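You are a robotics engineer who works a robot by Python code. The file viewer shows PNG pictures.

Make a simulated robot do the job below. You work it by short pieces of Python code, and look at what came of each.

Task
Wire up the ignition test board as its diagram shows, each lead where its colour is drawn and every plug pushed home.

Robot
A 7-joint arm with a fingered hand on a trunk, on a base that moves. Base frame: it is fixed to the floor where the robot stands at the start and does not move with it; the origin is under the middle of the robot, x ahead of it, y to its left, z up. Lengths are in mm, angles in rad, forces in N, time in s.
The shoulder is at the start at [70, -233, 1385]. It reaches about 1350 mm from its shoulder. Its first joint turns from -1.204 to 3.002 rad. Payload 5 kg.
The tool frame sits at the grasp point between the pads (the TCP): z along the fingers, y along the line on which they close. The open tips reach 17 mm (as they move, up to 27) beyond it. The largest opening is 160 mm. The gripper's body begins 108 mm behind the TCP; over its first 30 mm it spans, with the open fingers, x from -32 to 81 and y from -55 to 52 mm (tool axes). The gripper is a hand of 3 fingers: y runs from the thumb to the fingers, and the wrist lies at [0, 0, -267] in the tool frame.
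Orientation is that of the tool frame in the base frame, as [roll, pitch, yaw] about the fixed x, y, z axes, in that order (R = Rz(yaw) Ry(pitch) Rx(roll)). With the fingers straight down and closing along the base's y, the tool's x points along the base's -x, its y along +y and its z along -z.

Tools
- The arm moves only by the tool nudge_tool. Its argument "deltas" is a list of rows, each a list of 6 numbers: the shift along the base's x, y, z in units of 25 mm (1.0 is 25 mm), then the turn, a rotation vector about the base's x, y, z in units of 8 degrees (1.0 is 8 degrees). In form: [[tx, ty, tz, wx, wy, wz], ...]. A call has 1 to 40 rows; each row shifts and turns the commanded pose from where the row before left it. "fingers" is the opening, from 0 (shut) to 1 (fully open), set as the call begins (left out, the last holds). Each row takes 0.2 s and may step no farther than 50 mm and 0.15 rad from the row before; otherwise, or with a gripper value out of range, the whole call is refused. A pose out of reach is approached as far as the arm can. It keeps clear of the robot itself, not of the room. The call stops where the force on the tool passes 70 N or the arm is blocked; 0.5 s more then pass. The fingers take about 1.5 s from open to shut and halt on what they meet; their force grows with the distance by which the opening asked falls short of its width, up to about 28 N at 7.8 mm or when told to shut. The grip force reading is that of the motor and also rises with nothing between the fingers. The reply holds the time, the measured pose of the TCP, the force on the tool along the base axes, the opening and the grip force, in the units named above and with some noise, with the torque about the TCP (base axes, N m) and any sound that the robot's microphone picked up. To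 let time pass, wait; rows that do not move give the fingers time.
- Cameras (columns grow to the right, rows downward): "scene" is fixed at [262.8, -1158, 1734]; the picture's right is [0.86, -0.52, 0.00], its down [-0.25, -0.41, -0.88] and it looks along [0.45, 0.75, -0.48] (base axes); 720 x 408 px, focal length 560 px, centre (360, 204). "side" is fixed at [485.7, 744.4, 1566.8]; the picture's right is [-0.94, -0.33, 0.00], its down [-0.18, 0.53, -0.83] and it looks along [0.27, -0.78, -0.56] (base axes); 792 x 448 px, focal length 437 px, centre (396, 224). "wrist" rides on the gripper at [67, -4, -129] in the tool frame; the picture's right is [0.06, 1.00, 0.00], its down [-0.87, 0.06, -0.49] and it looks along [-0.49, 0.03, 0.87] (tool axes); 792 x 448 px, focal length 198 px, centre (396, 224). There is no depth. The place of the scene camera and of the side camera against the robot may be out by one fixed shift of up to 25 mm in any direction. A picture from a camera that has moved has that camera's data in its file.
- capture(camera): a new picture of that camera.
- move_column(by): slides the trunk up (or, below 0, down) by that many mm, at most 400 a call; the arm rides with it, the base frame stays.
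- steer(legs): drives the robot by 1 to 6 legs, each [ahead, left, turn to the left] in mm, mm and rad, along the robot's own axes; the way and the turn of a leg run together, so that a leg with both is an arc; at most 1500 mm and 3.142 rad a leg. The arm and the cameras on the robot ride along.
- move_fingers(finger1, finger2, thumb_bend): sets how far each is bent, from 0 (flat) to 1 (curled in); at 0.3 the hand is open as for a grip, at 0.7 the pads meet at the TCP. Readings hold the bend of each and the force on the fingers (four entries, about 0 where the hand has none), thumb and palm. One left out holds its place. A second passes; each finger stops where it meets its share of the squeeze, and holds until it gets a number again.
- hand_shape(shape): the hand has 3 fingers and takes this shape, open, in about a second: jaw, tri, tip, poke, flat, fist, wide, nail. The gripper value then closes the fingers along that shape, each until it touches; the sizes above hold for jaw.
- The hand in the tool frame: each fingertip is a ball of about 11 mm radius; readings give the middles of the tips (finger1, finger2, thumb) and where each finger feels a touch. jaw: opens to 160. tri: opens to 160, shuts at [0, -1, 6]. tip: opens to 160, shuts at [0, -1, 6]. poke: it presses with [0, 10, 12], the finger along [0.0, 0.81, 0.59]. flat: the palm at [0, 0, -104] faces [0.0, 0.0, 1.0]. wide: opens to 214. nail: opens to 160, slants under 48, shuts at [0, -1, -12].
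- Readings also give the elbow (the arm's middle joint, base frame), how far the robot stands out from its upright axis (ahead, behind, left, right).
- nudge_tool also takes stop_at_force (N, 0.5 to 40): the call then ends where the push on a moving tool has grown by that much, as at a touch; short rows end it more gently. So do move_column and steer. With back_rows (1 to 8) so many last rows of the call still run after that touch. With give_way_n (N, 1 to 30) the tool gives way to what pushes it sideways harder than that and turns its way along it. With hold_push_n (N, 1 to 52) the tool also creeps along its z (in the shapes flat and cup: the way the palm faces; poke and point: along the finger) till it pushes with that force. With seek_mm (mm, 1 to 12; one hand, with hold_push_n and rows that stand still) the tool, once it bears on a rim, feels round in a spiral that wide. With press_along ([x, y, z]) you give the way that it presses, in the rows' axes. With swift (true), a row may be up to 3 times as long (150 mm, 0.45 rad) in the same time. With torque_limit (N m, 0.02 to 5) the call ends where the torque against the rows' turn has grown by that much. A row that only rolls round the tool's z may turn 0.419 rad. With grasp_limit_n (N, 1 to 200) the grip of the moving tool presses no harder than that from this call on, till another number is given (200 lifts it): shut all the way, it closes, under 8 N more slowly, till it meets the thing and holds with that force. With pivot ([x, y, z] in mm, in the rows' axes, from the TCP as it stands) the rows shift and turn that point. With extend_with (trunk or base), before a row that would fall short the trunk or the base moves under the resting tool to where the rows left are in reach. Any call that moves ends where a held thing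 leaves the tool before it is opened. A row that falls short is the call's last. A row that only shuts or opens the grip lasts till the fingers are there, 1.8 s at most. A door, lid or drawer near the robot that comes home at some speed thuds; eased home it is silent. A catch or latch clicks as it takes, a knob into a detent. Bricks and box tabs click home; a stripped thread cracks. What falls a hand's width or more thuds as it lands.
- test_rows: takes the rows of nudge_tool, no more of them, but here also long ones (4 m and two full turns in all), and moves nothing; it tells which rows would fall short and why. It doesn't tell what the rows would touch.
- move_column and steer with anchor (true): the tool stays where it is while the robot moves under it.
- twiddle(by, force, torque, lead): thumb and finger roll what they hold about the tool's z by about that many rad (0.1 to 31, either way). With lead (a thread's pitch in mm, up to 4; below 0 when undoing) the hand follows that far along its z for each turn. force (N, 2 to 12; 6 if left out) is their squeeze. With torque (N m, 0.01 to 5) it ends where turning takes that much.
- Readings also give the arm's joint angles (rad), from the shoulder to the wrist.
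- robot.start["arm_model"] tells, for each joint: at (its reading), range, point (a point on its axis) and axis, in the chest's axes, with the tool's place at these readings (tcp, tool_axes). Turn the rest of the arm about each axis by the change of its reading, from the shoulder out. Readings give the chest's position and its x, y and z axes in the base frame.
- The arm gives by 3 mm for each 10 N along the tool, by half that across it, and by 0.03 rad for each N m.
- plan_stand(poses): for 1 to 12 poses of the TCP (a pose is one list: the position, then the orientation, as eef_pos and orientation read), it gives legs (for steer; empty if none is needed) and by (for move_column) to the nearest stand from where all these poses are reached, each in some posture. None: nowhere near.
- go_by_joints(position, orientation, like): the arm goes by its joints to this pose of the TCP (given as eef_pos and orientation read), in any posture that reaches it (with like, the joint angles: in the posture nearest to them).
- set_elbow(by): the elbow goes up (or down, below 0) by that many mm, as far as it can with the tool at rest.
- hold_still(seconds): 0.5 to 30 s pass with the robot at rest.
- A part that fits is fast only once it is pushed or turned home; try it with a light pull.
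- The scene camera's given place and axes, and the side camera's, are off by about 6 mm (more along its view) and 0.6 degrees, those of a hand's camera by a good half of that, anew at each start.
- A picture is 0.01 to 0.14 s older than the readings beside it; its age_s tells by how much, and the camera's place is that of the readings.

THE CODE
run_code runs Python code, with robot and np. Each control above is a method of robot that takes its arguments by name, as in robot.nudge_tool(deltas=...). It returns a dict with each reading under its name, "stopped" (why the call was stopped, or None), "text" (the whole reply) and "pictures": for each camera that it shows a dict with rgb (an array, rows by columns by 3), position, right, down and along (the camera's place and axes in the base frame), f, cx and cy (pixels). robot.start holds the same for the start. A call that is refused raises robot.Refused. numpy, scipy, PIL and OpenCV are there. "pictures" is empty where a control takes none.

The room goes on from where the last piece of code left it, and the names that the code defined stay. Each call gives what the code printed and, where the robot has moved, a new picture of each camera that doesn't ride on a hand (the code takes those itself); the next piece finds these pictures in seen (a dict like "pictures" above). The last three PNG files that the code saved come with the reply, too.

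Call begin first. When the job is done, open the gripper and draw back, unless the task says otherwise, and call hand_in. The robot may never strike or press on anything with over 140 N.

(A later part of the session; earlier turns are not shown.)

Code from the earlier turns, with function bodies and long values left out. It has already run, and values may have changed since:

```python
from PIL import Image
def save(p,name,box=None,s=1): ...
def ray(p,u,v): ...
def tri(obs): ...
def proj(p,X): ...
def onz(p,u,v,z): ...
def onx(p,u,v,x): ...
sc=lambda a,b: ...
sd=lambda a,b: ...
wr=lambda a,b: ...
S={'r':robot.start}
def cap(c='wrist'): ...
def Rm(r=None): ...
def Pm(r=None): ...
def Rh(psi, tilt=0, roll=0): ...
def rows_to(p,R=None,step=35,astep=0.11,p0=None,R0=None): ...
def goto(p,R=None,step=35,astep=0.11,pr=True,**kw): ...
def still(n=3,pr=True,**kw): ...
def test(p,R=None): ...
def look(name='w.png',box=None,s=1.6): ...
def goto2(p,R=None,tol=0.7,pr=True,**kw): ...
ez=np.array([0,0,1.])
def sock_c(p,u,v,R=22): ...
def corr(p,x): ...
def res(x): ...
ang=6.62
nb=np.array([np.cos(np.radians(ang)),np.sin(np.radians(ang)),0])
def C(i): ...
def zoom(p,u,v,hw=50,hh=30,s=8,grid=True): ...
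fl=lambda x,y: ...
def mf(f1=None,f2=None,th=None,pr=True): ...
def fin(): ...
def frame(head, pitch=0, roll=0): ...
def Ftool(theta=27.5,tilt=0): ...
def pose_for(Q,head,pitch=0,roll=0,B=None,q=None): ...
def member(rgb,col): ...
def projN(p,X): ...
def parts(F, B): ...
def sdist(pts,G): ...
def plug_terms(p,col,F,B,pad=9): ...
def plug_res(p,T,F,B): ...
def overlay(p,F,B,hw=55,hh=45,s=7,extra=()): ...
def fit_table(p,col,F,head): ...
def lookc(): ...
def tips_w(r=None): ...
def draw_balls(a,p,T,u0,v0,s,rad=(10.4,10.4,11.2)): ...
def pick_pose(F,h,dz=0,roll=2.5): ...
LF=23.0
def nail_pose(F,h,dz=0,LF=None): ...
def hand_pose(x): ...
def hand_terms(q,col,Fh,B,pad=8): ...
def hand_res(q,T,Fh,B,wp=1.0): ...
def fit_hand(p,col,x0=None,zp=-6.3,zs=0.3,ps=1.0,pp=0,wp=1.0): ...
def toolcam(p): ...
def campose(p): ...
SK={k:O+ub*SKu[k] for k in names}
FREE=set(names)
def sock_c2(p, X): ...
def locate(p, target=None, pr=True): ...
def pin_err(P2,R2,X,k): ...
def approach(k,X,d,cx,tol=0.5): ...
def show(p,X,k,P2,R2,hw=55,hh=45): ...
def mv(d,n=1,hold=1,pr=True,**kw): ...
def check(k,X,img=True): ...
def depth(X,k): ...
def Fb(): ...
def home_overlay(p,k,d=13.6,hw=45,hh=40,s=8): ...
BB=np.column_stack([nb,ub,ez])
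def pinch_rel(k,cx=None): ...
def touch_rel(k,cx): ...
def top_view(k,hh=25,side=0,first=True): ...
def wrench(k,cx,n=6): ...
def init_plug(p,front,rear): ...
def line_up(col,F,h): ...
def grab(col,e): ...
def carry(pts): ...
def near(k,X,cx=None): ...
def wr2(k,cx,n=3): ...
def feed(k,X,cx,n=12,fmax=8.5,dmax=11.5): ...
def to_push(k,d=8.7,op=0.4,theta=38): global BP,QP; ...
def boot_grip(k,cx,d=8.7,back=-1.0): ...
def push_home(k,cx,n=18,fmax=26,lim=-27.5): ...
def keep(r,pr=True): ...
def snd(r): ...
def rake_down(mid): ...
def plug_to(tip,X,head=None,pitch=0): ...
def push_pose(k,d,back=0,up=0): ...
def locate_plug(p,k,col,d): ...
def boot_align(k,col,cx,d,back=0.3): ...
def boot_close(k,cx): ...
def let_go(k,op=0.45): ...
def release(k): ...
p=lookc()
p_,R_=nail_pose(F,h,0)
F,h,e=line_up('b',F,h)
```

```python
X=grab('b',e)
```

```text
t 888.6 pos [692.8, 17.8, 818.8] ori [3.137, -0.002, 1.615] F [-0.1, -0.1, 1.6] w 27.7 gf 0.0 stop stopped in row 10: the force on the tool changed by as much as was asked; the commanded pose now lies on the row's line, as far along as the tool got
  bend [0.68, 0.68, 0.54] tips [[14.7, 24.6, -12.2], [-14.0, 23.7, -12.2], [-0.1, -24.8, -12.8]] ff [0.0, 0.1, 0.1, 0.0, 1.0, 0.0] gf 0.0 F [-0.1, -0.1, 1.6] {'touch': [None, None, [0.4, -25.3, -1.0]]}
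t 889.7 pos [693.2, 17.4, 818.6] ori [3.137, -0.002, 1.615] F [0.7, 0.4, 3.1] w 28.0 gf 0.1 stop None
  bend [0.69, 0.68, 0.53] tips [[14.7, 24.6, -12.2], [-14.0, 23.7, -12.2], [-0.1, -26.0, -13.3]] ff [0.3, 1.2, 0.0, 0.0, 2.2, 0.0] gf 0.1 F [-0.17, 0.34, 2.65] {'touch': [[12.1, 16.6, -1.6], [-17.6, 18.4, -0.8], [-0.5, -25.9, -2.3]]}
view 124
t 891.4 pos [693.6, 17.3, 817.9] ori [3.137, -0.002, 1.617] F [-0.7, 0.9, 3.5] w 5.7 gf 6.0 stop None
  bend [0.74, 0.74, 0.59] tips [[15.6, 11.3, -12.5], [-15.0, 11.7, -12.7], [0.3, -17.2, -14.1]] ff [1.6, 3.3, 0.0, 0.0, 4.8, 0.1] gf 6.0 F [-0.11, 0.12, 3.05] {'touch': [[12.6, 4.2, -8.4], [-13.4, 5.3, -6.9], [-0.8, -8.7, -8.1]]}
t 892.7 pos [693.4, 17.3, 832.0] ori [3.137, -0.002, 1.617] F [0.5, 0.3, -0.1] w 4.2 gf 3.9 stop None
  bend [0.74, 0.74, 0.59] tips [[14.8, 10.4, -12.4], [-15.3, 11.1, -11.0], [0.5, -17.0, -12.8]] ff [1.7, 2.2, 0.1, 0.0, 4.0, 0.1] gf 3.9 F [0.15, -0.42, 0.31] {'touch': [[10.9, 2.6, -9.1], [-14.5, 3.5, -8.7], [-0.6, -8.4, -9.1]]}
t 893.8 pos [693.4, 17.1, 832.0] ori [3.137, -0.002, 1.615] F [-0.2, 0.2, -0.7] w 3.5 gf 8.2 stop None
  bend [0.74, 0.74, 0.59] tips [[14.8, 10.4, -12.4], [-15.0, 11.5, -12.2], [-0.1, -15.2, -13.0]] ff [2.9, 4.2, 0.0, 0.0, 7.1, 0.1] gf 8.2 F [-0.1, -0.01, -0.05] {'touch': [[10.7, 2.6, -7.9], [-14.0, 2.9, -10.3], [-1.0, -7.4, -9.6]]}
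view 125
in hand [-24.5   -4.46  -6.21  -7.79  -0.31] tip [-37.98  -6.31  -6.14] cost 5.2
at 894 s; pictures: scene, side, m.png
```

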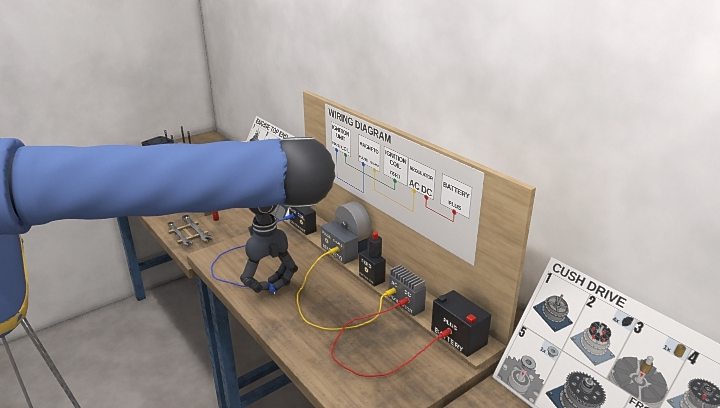

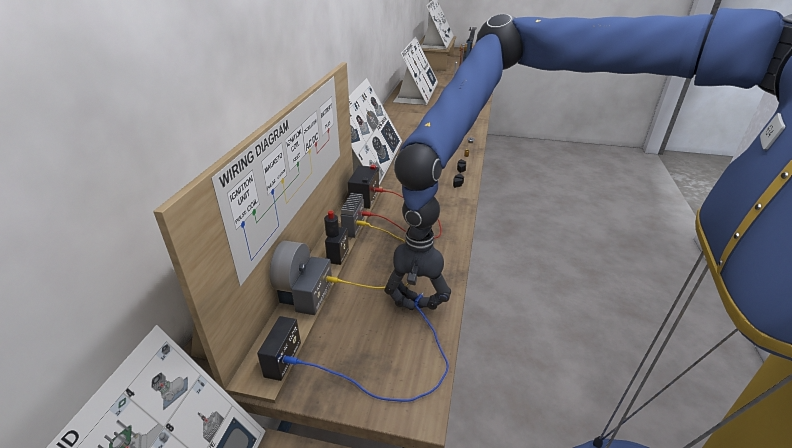

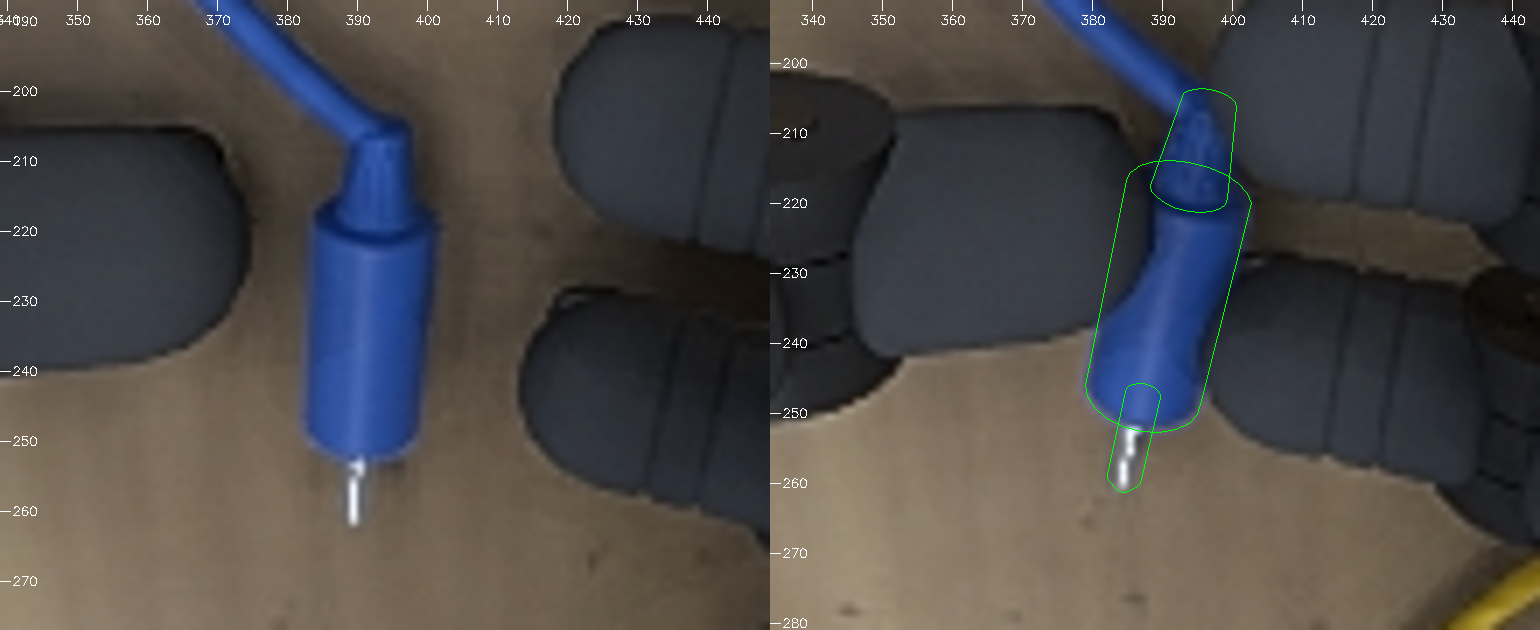

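```python
ROLL=-20; k='mgP'
P0=Pm()
carry([(P0+np.array([0,5,40]),Rh(-85)),(np.array([735,70,880.]),Rh(-35)),(np.array([770,85,885.]),Rh(ang+5)),plug_to(SK[k]-nb*55+ez*15,X)])
still(2,False); fin()
p=lookc(); X2,q=fit_hand(p,'b',X); save(p,'w.png',None,1.6)
Image.fromarray(overlay(q,*hand_pose(X2))).save('m.png')
```

```text
t 895.0 pos [692.4, 21.6, 872.4] ori [-3.136, -0.005, 1.654] F [-0.1, 0.0, -0.2] w 3.7 gf 8.2 stop None
t 898.7 pos [737.1, 72.0, 881.4] ori [3.139, 0.009, 2.531] F [-0.5, 0.2, 0.6] w 3.4 gf 8.8 stop None
t 902.1 pos [767.9, 84.3, 884.5] ori [3.141, -0.001, -2.94] F [-0.1, 0.8, -0.5] w 3.4 gf 8.2 stop None
t 903.9 pos [814.1, 85.6, 877.8] ori [-2.794, -0.047, -2.895] F [-0.3, -0.5, -1.2] w 3.0 gf 8.6 stop None
  bend [0.74, 0.74, 0.59] tips [[14.8, 10.4, -12.4], [-15.7, 10.8, -10.7], [-0.1, -15.2, -13.0]] ff [3.2, 4.3, 0.0, 0.0, 7.4, 0.0] gf 8.0 F [0.0, -0.18, 0.02] {'touch': [[11.8, 3.1, -9.1], [-14.0, 3.6, -10.0], [-1.7, -6.9, -9.3]]}
view 126
in hand [-23.83  -4.46  -6.11  -7.91  -0.47] tip [-37.3   -6.33  -6.  ] cost 19.6
at 904 s; pictures: scene, side, w.png, m.png
```

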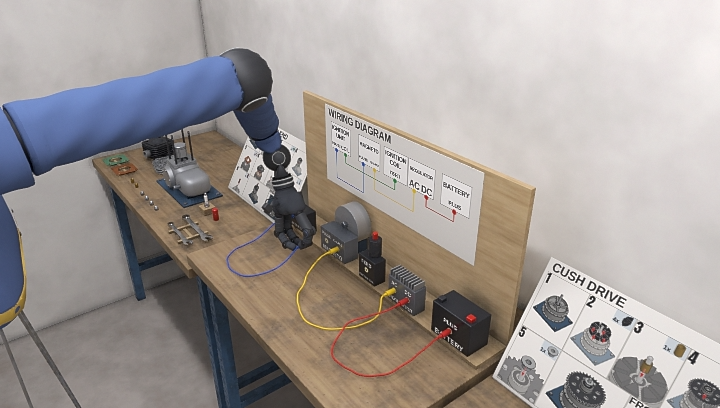

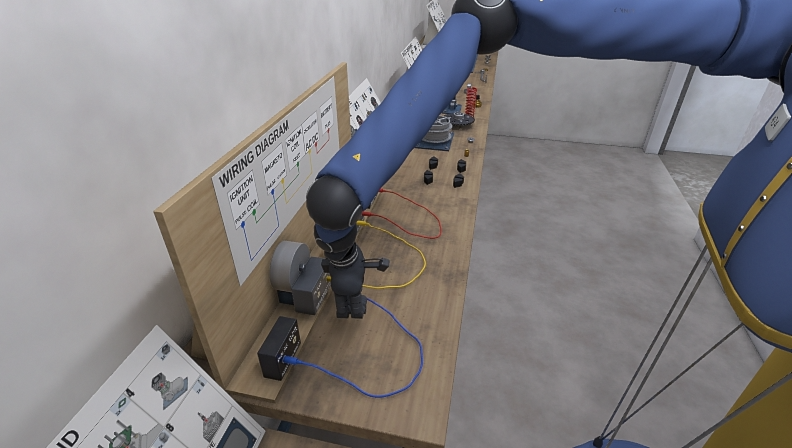

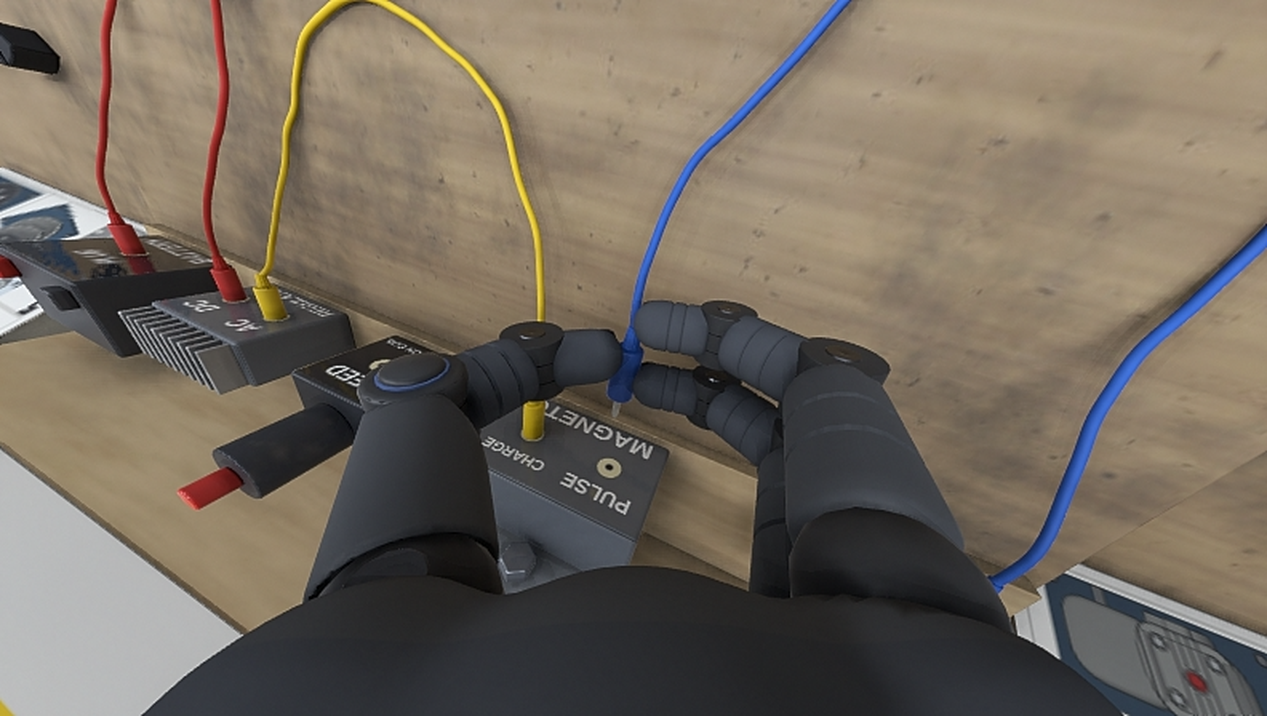

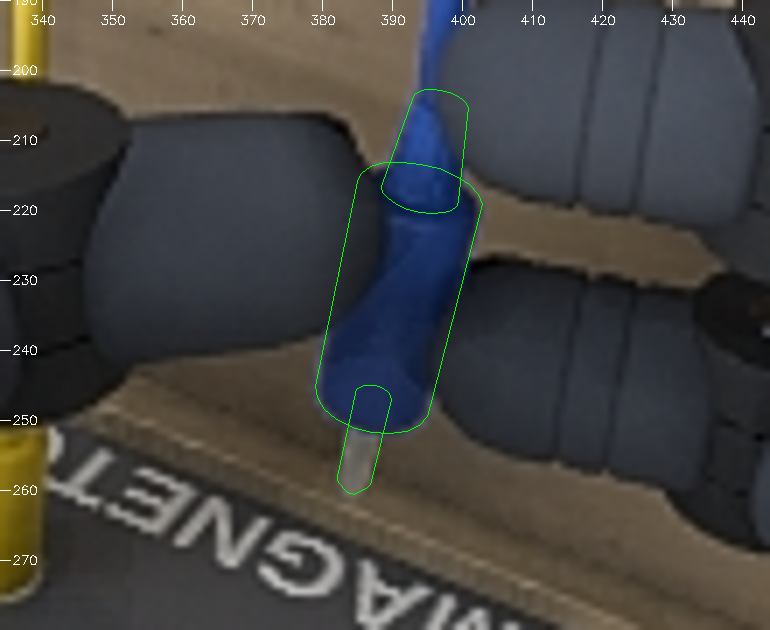

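```python
X=(X+X2)/2
e,cx=near(k,X); print(e,cx); fin()
```

```text
t 907.7 pos [838.6, 88.4, 862.2] ori [-2.794, -0.042, -2.896] F [0.8, 0.3, 0.0] w 3.0 gf 8.5 stop None
view 127
  seen {'mgP': [-0.0, 0.0], 'feed': [0.0, -0.0]} corr [-0.42  0.06 -0.64] [ 0.06  0.02 -0.04]
  pin vs mgP (in,left,up) [-29.6    0.81  -0.57] yaw -0.1 pitch -0.0
t 911.1 pos [856.5, 90.2, 862.5] ori [-2.788, -0.036, -2.889] F [-0.2, -0.2, -0.7] w 3.0 gf 8.4 stop None
view 128
  seen {'mgP': [0.0, 0.0], 'feed': [0.0, -0.0]} corr [-0.02  0.59 -0.48] [0.03 0.01 0.01]
  pin vs mgP (in,left,up) [-11.33  -0.41   0.08] yaw 0.5 pitch 0.4
t 912.7 pos [864.0, 90.7, 862.9] ori [-2.789, -0.035, -2.886] F [-0.5, 0.0, 0.1] w 3.0 gf 8.5 stop None
view 129
  seen {'mgP': [0.0, -0.0], 'feed': [0.0, 0.1]} corr [ 0.48  0.51 -0.68] [-0.03  0.01  0.13]
  pin vs mgP (in,left,up) [-4.39 -0.63 -0.27] yaw 0.5 pitch 0.3
[-4.39 -0.63 -0.27] [ 0.48  0.51 -0.68 -0.    0.    0.  ]
  bend [0.74, 0.74, 0.59] tips [[14.8, 10.4, -12.4], [-15.7, 10.8, -10.7], [-0.1, -15.2, -13.0]] ff [3.2, 4.3, 0.0, 0.0, 7.4, 0.0] gf 8.5 F [0.22, 0.15, 0.34] {'touch': [[10.5, 3.7, -8.5], [-14.0, 2.9, -9.7], [-0.9, -7.1, -9.6]]}
at 913 s; pictures: scene, side, m.png
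```

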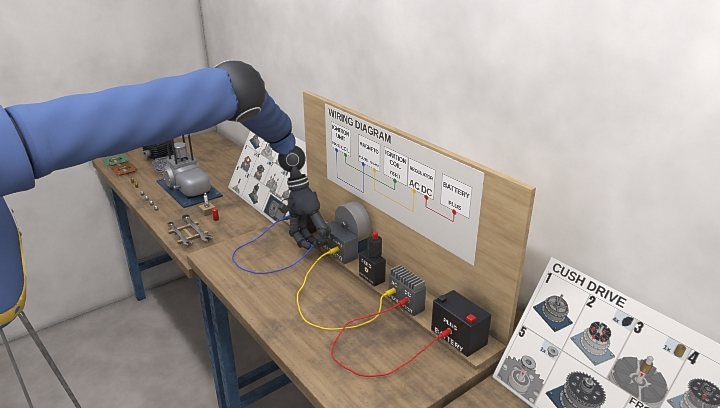

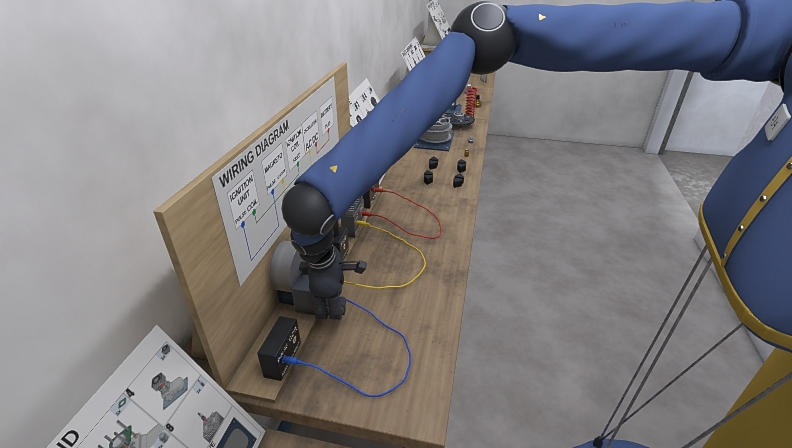

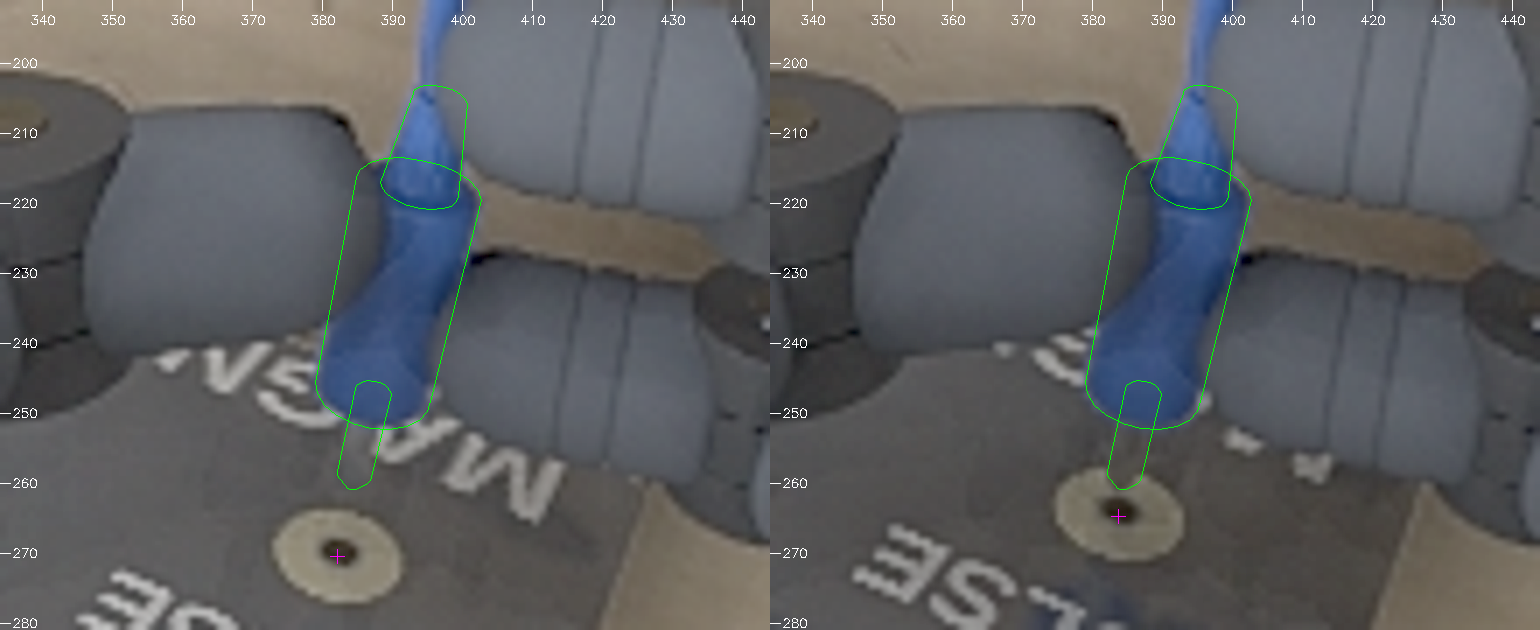

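```python
mv([3,-e[1]*0.7,-e[2]-0.3],2,0)
e=feed(k,X,cx,fmax=7)
```

```text
t 913.5 pos [866.9, 90.8, 861.8] ori [-2.789, -0.035, -2.886] F [0.2, -0.3, -0.7] w 3.0 gf 8.1 stop None
  d [-1.07 -0.43 -1.38] F [-0.01  0.08  0.08] M [-6.95 -2.48 10.35] [3.2, 4.3, 0.1, 0.0, 7.4, 0.0] [-13.8, 2.7, -9.7]
  d [ 2.32  0.15 -0.08] F [-0.19 -0.23 -0.08] M [-30.58 -21.56   1.15] [3.4, 4.2, 0.0, 0.0, 7.5, 0.0] [-14.5, 2.4, -9.4]
  d [ 2.33  2.56 -0.35] F [-1.39 -0.71  0.1 ] M [-6.92 23.4   7.22] [3.5, 3.8, 0.1, 0.0, 7.9, 0.0] [-13.8, 2.2, -9.1]
  d [ 5.35  0.8  -1.15] F [-3.58 -0.69 -0.12] M [-10.45   7.09  14.02] [4.8, 5.0, 0.1, 0.0, 10.5, 0.1] [-13.5, 2.7, -8.4]
  d [ 5.73 -0.18 -2.35] F [-4.53 -0.28  0.11] M [  5.98   2.36 -11.52] [4.6, 5.5, 0.1, 0.0, 10.5, 0.0] [-14.2, 2.9, -9.2]
  d [ 6.16  1.7  -3.05] F [-3.17 -0.59  0.32] M [ 2.76 -4.06 13.26] [4.3, 5.6, 0.0, 0.1, 10.8, 0.0] [-13.6, 3.0, -8.7]
  d [ 6.47  1.76 -2.85] F [-4.49 -0.37  0.51] M [ 1.86 43.96 10.23] [4.7, 5.4, 0.1, 0.0, 10.9, 0.1] [-13.8, 3.1, -9.2]
  d [ 8.37  1.64 -1.75] F [-7.95 -1.27  1.03] M [ 8.3  23.54 20.12] [4.4, 3.2, 0.0, 0.0, 8.5, 0.1] [-14.1, 1.9, -9.1]
view 130
  seen {'feed': [0.0, 0.0]} corr [ 0.78  0.94 -0.84] [0.05 0.02 0.07]
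  pin vs mgP (in,left,up) [ 8.    1.61 -0.6 ] yaw 0.5 pitch 0.4
at 929 s; pictures: scene, side, m.png
```

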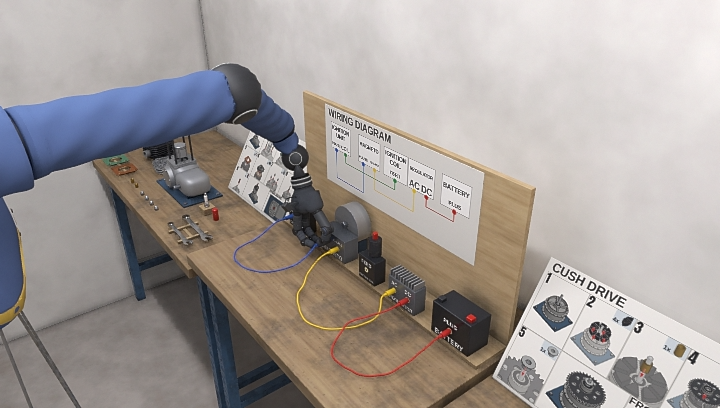

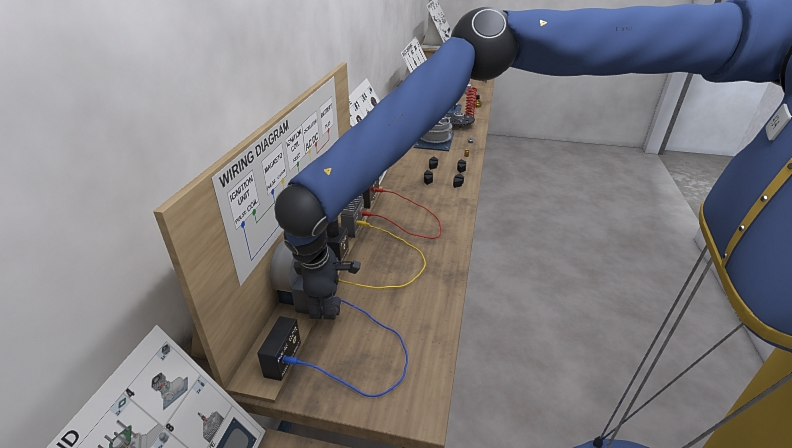

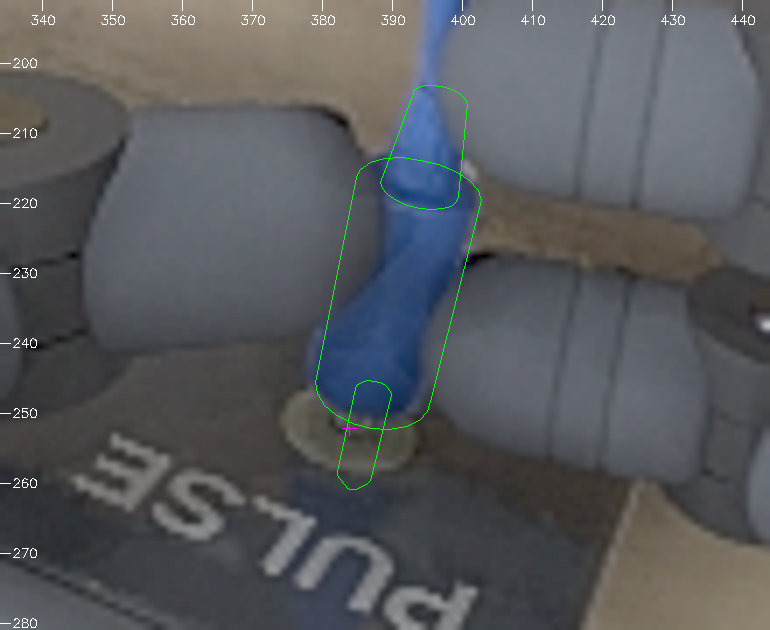

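```python
p=lookc(); X3,q=fit_hand(p,'b',X); print(X, X3)
q2,P2,R2,cx2=locate(p,k); pin_err(P2,R2,X3,k); fin()
save(p,'w.png',None,1.6)
Image.fromarray((255*(overlay(q,*hand_pose(X3))/255.)**0.6).astype(np.uint8)).save('m.png')
```

```text
view 131
in hand [-23.4   -5.23  -6.26  -9.28  -0.12] tip [-36.82  -7.42  -6.23] cost 14.2
[-24.17  -4.46  -6.16  -7.85  -0.39] [-23.4   -5.23  -6.26  -9.28  -0.12]
  seen {'mgP': [0.0, -0.0], 'feed': [-0.0, 0.2]} corr [-0.2   1.09 -1.36] [-0.14 -0.    0.27]
  pin vs mgP (in,left,up) [ 6.39  0.94 -0.57] yaw -0.6 pitch 1.1
  bend [0.74, 0.74, 0.59] tips [[14.8, 10.4, -12.4], [-14.9, 11.2, -11.0], [-0.1, -15.2, -13.0]] ff [4.4, 3.2, 0.0, 0.0, 8.5, 0.1] gf 5.5 F [-7.67, -2.01, 1.12] {'touch': [[10.9, 2.7, -7.9], [-14.1, 1.9, -9.1], [-1.6, -8.0, -8.8]]}
at 929 s; pictures: w.png, m.png
```

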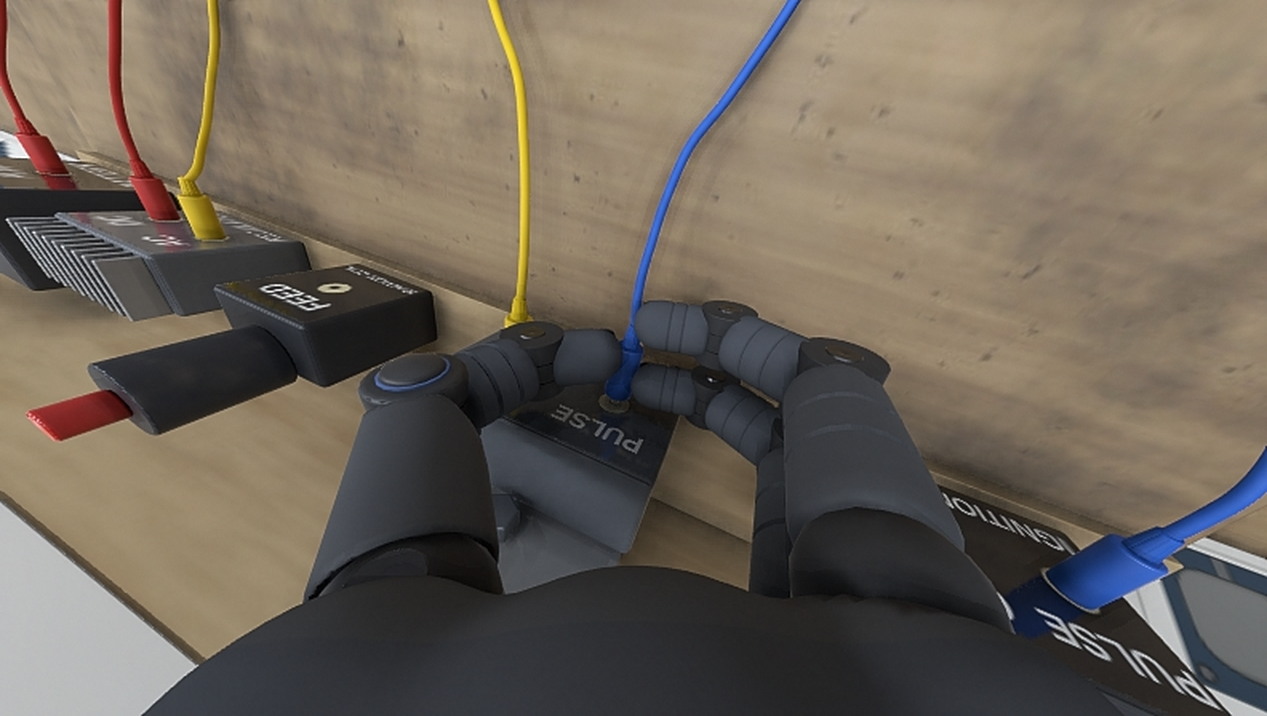

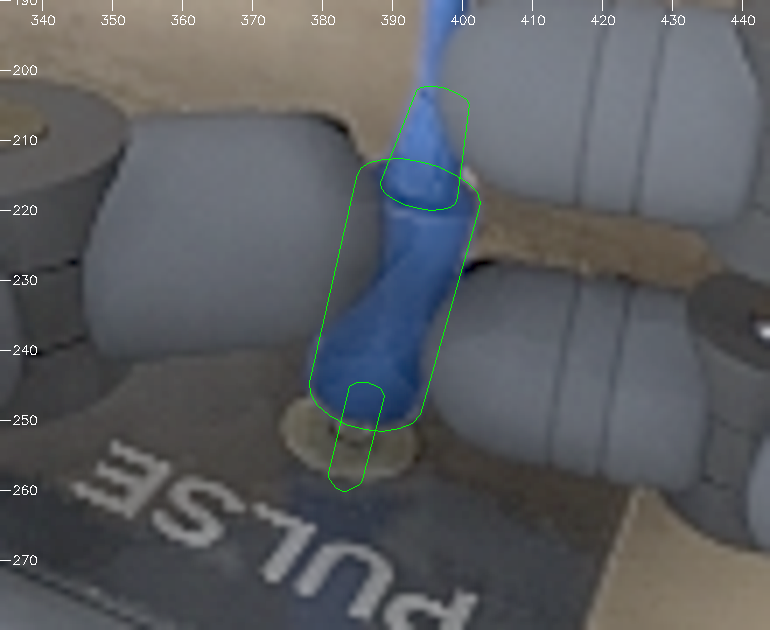

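```python
mv([0.8,-1.0,0.3],1,2); print(Fb()); fin()
e,a=check(k,X3)
FREE.discard(k); PR=-15
b=release(k)
Image.fromarray((255*(a/255.)**0.6).astype(np.uint8)).save('w.png')
Image.fromarray((255*(b/255.)**0.6).astype(np.uint8)).save('m.png')
```

```text
t 930.1 pos [877.4, 93.8, 862.5] ori [-2.79, -0.037, -2.888] F [-7.3, -0.6, 1.3] w 2.4 gf 4.8 stop None
[-7.83 -0.44  0.7 ]
  bend [0.74, 0.74, 0.59] tips [[14.8, 10.4, -12.4], [-14.9, 11.2, -11.0], [-0.1, -15.2, -13.0]] ff [4.0, 3.7, 0.0, 0.0, 7.2, 0.0] gf 4.8 F [-7.73, -1.34, 0.7] {'touch': [[10.7, 3.6, -8.7], [-14.8, 1.9, -8.7], [-2.0, -6.9, -8.7]]}
view 132
  seen {'feed': [0.0, 0.0]} corr [ 0.72  0.57 -0.25] [0.01 0.01 0.06]
  pin vs mgP (in,left,up) [ 8.49 -0.67 -0.11] yaw -0.8 pitch 1.1
t 931.2 pos [876.9, 93.3, 862.7] ori [-2.788, -0.037, -2.888] F [-0.7, 0.5, 0.8] w 2.2 gf 8.3 stop None
[-1.11  0.57  0.18]
t 933.0 pos [876.4, 92.2, 861.7] ori [-2.788, -0.037, -2.888] F [0.0, 0.7, 0.0] w 31.7 gf 0.1 stop None
[-0.17  0.14  0.06]
t 933.9 pos [866.4, 90.6, 862.4] ori [-2.788, -0.037, -2.888] F [-0.3, -0.4, -0.5] w 31.7 gf 0.0 stop None
  bend [0.67, 0.67, 0.52] tips [[14.3, 26.1, -11.2], [-15.5, 26.8, -11.5], [0.5, -28.0, -13.6]] ff [0.1, 0.1, 0.1, 0.1, 0.0, 0.0] gf 0.0 F [-0.27, -0.07, -0.07] {}
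view 133
t 935.2 pos [857.9, 89.5, 907.0] ori [-2.79, -0.037, -2.888] F [-0.3, 0.0, -0.5] w 31.7 gf 0.0 stop None
at 935 s; pictures: scene, side, w.png, m.png
```

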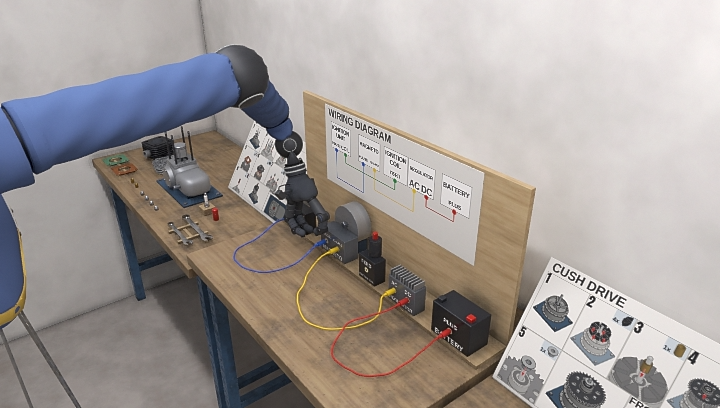

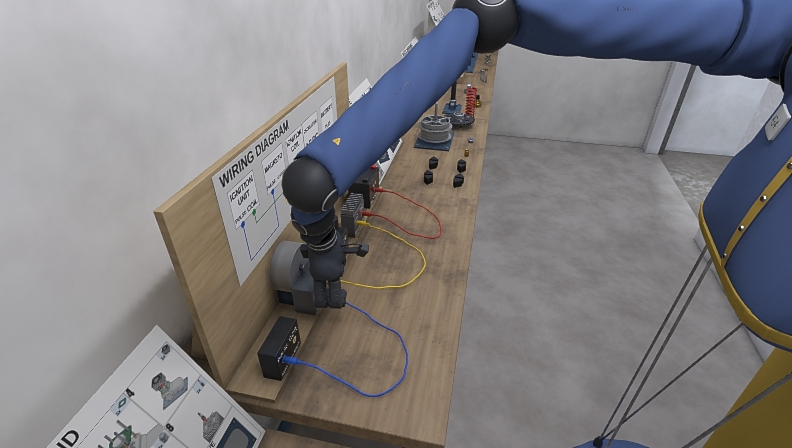

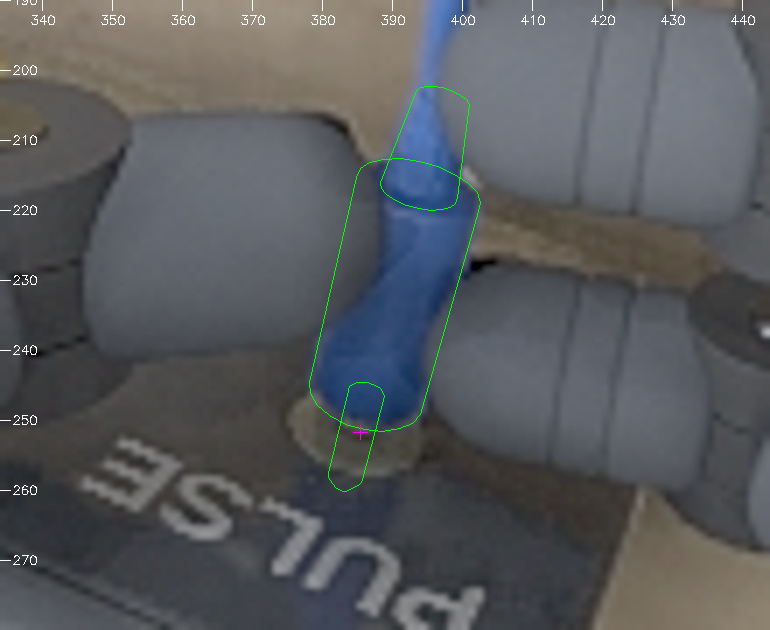

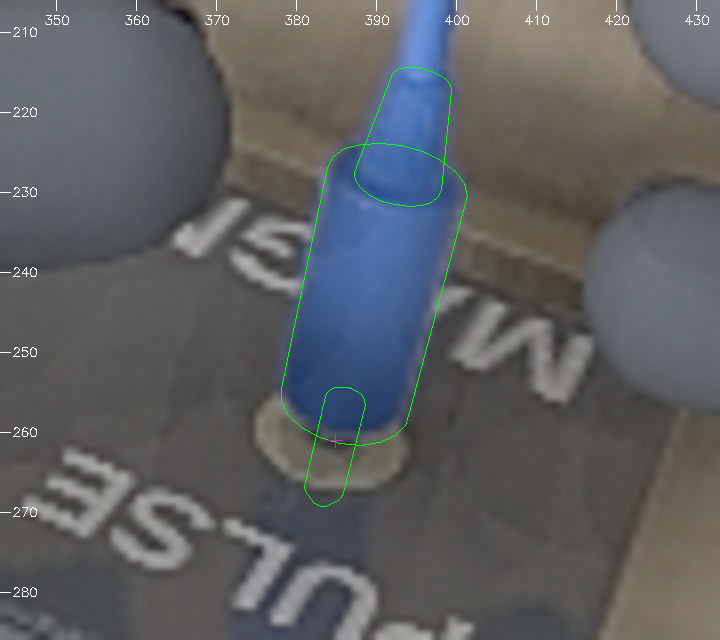

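```python
cx=to_push(k,op=0.32)
p_,R_=push_pose(k,8.3,0.3,0.3)
for t in S['r']['fingertips']:
    w=p_+R_@np.array(t); print((w-SK['mgP'])@BB, (w-SK['mgC'])@BB)
print('wrist',(p_+R_@np.array([0,0,-267])-SK[k])@BB,'cam',(p_+R_@np.array([67,-4,-129])-SK[k])@BB)
```

```text
t 944.1 pos [853.1, 100.9, 913.0] ori [-2.408, 0.389, -2.103] F [1.1, 0.7, 0.5] w 50.2 gf 0.0 stop None
view 134
  seen {'iuC': [0.1, 0.0]} corr [-1.02  0.98  0.07] [0.02 0.01 0.06]
[[-72.36  21.55  11.2 ]
 [-56.24  43.55  23.5 ]
 [-32.68 -14.93  62.91]]
[-67.34   7.05 -31.9 ] [-67.34  62.8  -31.9 ]
[-51.21  29.07 -19.64] [-51.21  84.81 -19.64]
[-28.   -29.28  20.17] [-28.    26.46  20.17]
wrist [-236.97   44.8   183.53] cam [-174.98  -32.55   66.39]
at 945 s; pictures: scene, side, w.png
```

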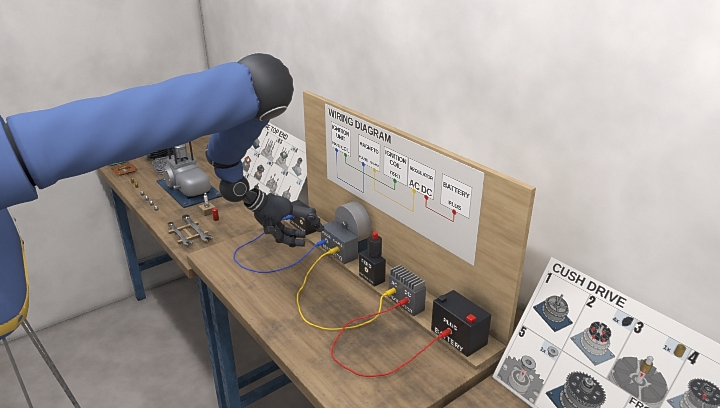

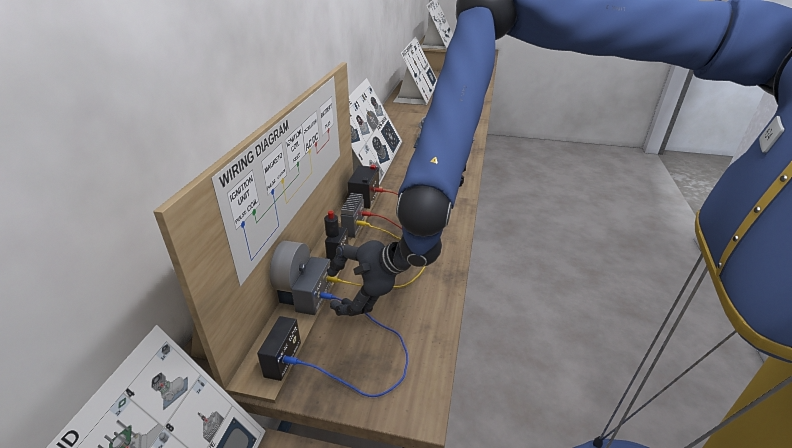

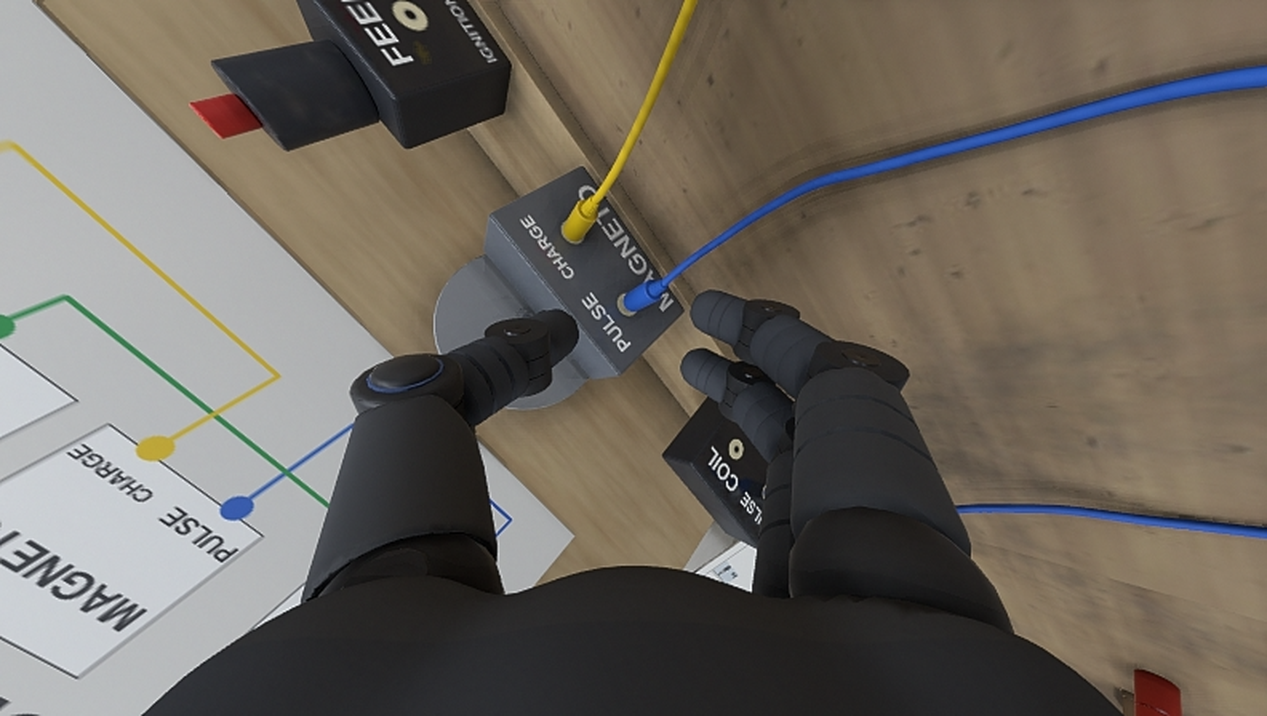

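```python
still(3,False,fingers=0.36)
cx=boot_align(k,'b',cx,8.3)
```

```text
t 947.7 pos [859.4, 86.6, 870.6] ori [-2.399, 0.386, -2.099] F [0.2, -0.2, -0.6] w 56.2 gf 0.0 stop None
view 135
  plug corr [0.56 0.57 0.22] 2.9
pinch [-37.93   0.05   0.97] [-0.2   0.22  0.27]
view 136
  plug corr [0.57 1.53 0.9 ] 3.4
pinch [-38.41  -0.41  -0.53] [-0.13  0.1   0.22]
  bend [0.56, 0.56, 0.56] tips [[15.0, 39.2, 7.0], [-15.1, 39.1, 6.0], [0.7, -40.5, 4.7]] ff [0.0, 0.0, 0.0, 0.0, 0.0, 0.0] gf 0.1 F [-0.14, 0.08, 0.22] {}
at 949 s; pictures: scene, side, m.png
```

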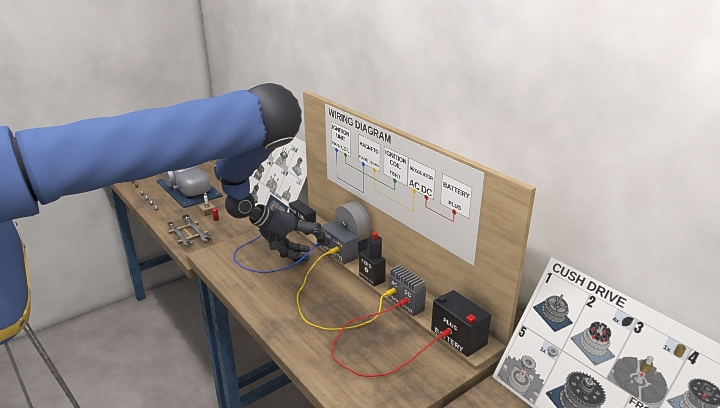

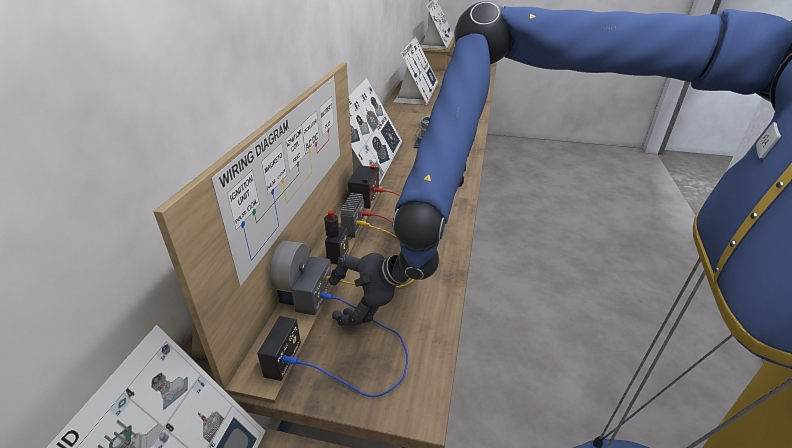

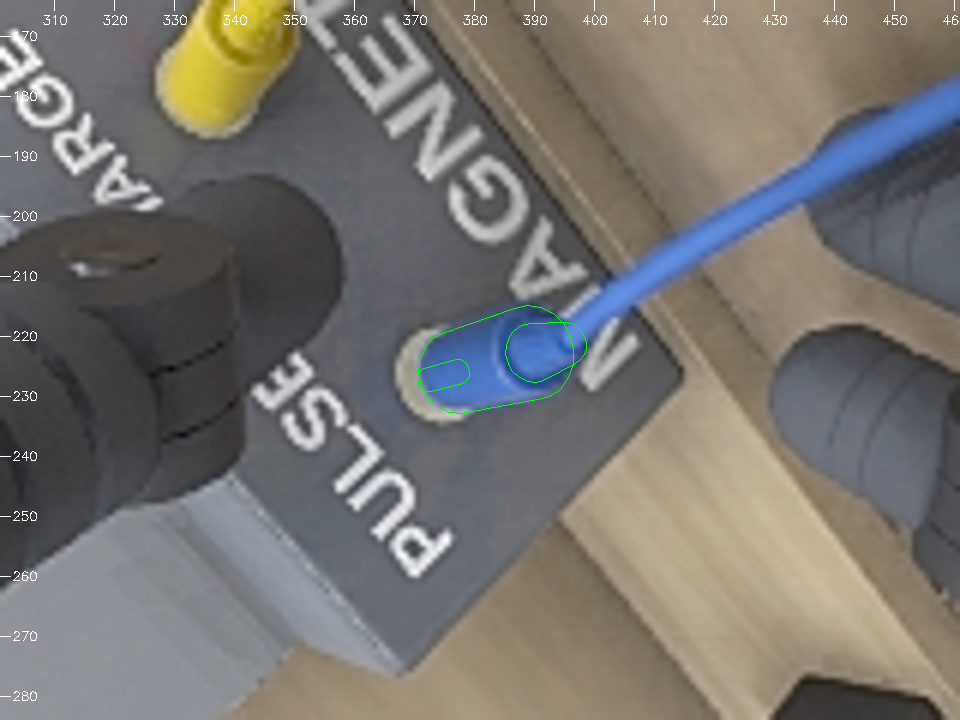

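```python
if boot_close(k,cx):
    push_home(k,cx,n=22,fmax=21)
p=lookc(); save(p,'w.png',(250,120,550,320),4)
```

```text
[ 0.07 -0.15  0.42] [0.1, 5.1, 0.0, 0.1, 6.6, 0.0] [None, [-39.0, 5.6, -1.2], [-39.8, -1.9, -0.2]]
[ 2.56 -1.06  0.79] [0.0, 13.9, 0.1, 0.0, 19.2, 0.0] [None, [-38.2, 5.9, -2.0], [-42.8, -4.5, 0.2]]
  pinch [-38.65   0.12   0.48] F [ 3.02 -0.62  0.54] M [ 0.96 36.58] 14.0 19.3 28.3 [[-37.6, 6.4, -0.8], [-42.8, -3.2, 0.1]]
  pinch [-38.39  -0.21   0.28] F [ 0.74 -0.19  0.84] M [22.4  47.02] 14.8 19.8 28.2 [[-37.9, 6.2, -1.7], [-42.8, -3.8, -1.1]]
  pinch [-37.16  -0.85   0.47] F [-2.6  -0.49  0.86] M [63.52 84.55] 15.7 21.4 27.6 [[-36.2, 5.9, -1.1], [-41.7, -4.8, -0.5]]
  pinch [-36.41  -1.23   0.75] F [-5.08 -0.16  0.14] M [30.22 89.55] 16.4 21.8 28.6 [[-36.5, 5.0, -0.4], [-40.6, -4.4, -0.3]]
  pinch [-35.96  -1.67   0.36] F [-7.09  0.81  0.37] M [31.26 57.51] 17.0 22.4 28.1 [[-35.5, 4.9, -1.1], [-40.4, -5.3, -0.8]]
  pinch [-36.54  -1.39   0.34] F [-11.15   0.62   0.  ] M [19.64 74.82] 17.9 24.0 28.2 [[-36.8, 5.6, -2.5], [-42.0, -3.7, -1.4]]
  pinch [-35.71  -1.99   0.54] F [-12.33   0.38   0.24] M [32.07 81.93] 18.4 24.8 28.5 [[-35.9, 5.9, -1.7], [-40.5, -4.1, -0.7]]
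  pinch [-35.67  -3.17   0.83] F [-14.     1.34   1.19] M [62.45 47.08] 19.4 24.9 28.3 [[-36.0, 4.4, -1.7], [-42.0, -6.6, -1.2]]
  pinch [-33.54  -3.92  -0.59] F [-17.61   1.9    0.64] M [92.68 66.4 ] 21.2 25.1 27.8 [[-32.9, 4.8, -4.1], [-39.8, -6.5, -2.7]]
  pinch [-33.26  -4.05  -0.19] F [-17.81   2.15   0.07] M [70.34 57.73] 21.3 24.9 28.4 [[-32.2, 4.5, -3.2], [-40.0, -7.1, -2.4]]
  ** t 968.1 heard: snap
  pinch [-29.92  -3.03   2.1 ] F [-12.76   2.58  -0.36] M [33.75 28.03] 21.0 24.0 27.5 [[-29.6, 5.9, -1.9], [-36.4, -5.6, 0.1]]
  pinch [-29.7   -2.97   2.41] F [-15.74   1.73   0.2 ] M [42.74 55.96] 21.4 24.3 28.0 [[-29.2, 5.6, -0.8], [-36.9, -5.9, 0.6]]
  pinch [-27.8   -2.96   1.61] F [-19.3    2.51   0.02] M [47.53 94.66] 22.7 24.0 27.9 [[-26.2, 6.5, -1.9], [-35.0, -6.1, 0.2]]
  pinch [-29.22  -4.58   2.18] F [-21.92   3.43   0.05] M [71.25 81.7 ] 24.3 23.8 27.9 [[-28.1, 5.1, -2.5], [-37.3, -8.1, -0.5]]
  pinch [-28.45  -5.78   0.78] F [-21.7    3.94  -0.72] M [73.49 21.19] 24.6 23.1 28.1 [[-27.0, 3.9, -3.2], [-36.0, -9.5, -1.2]]
view 137
at 975 s; pictures: scene, side, w.png
```

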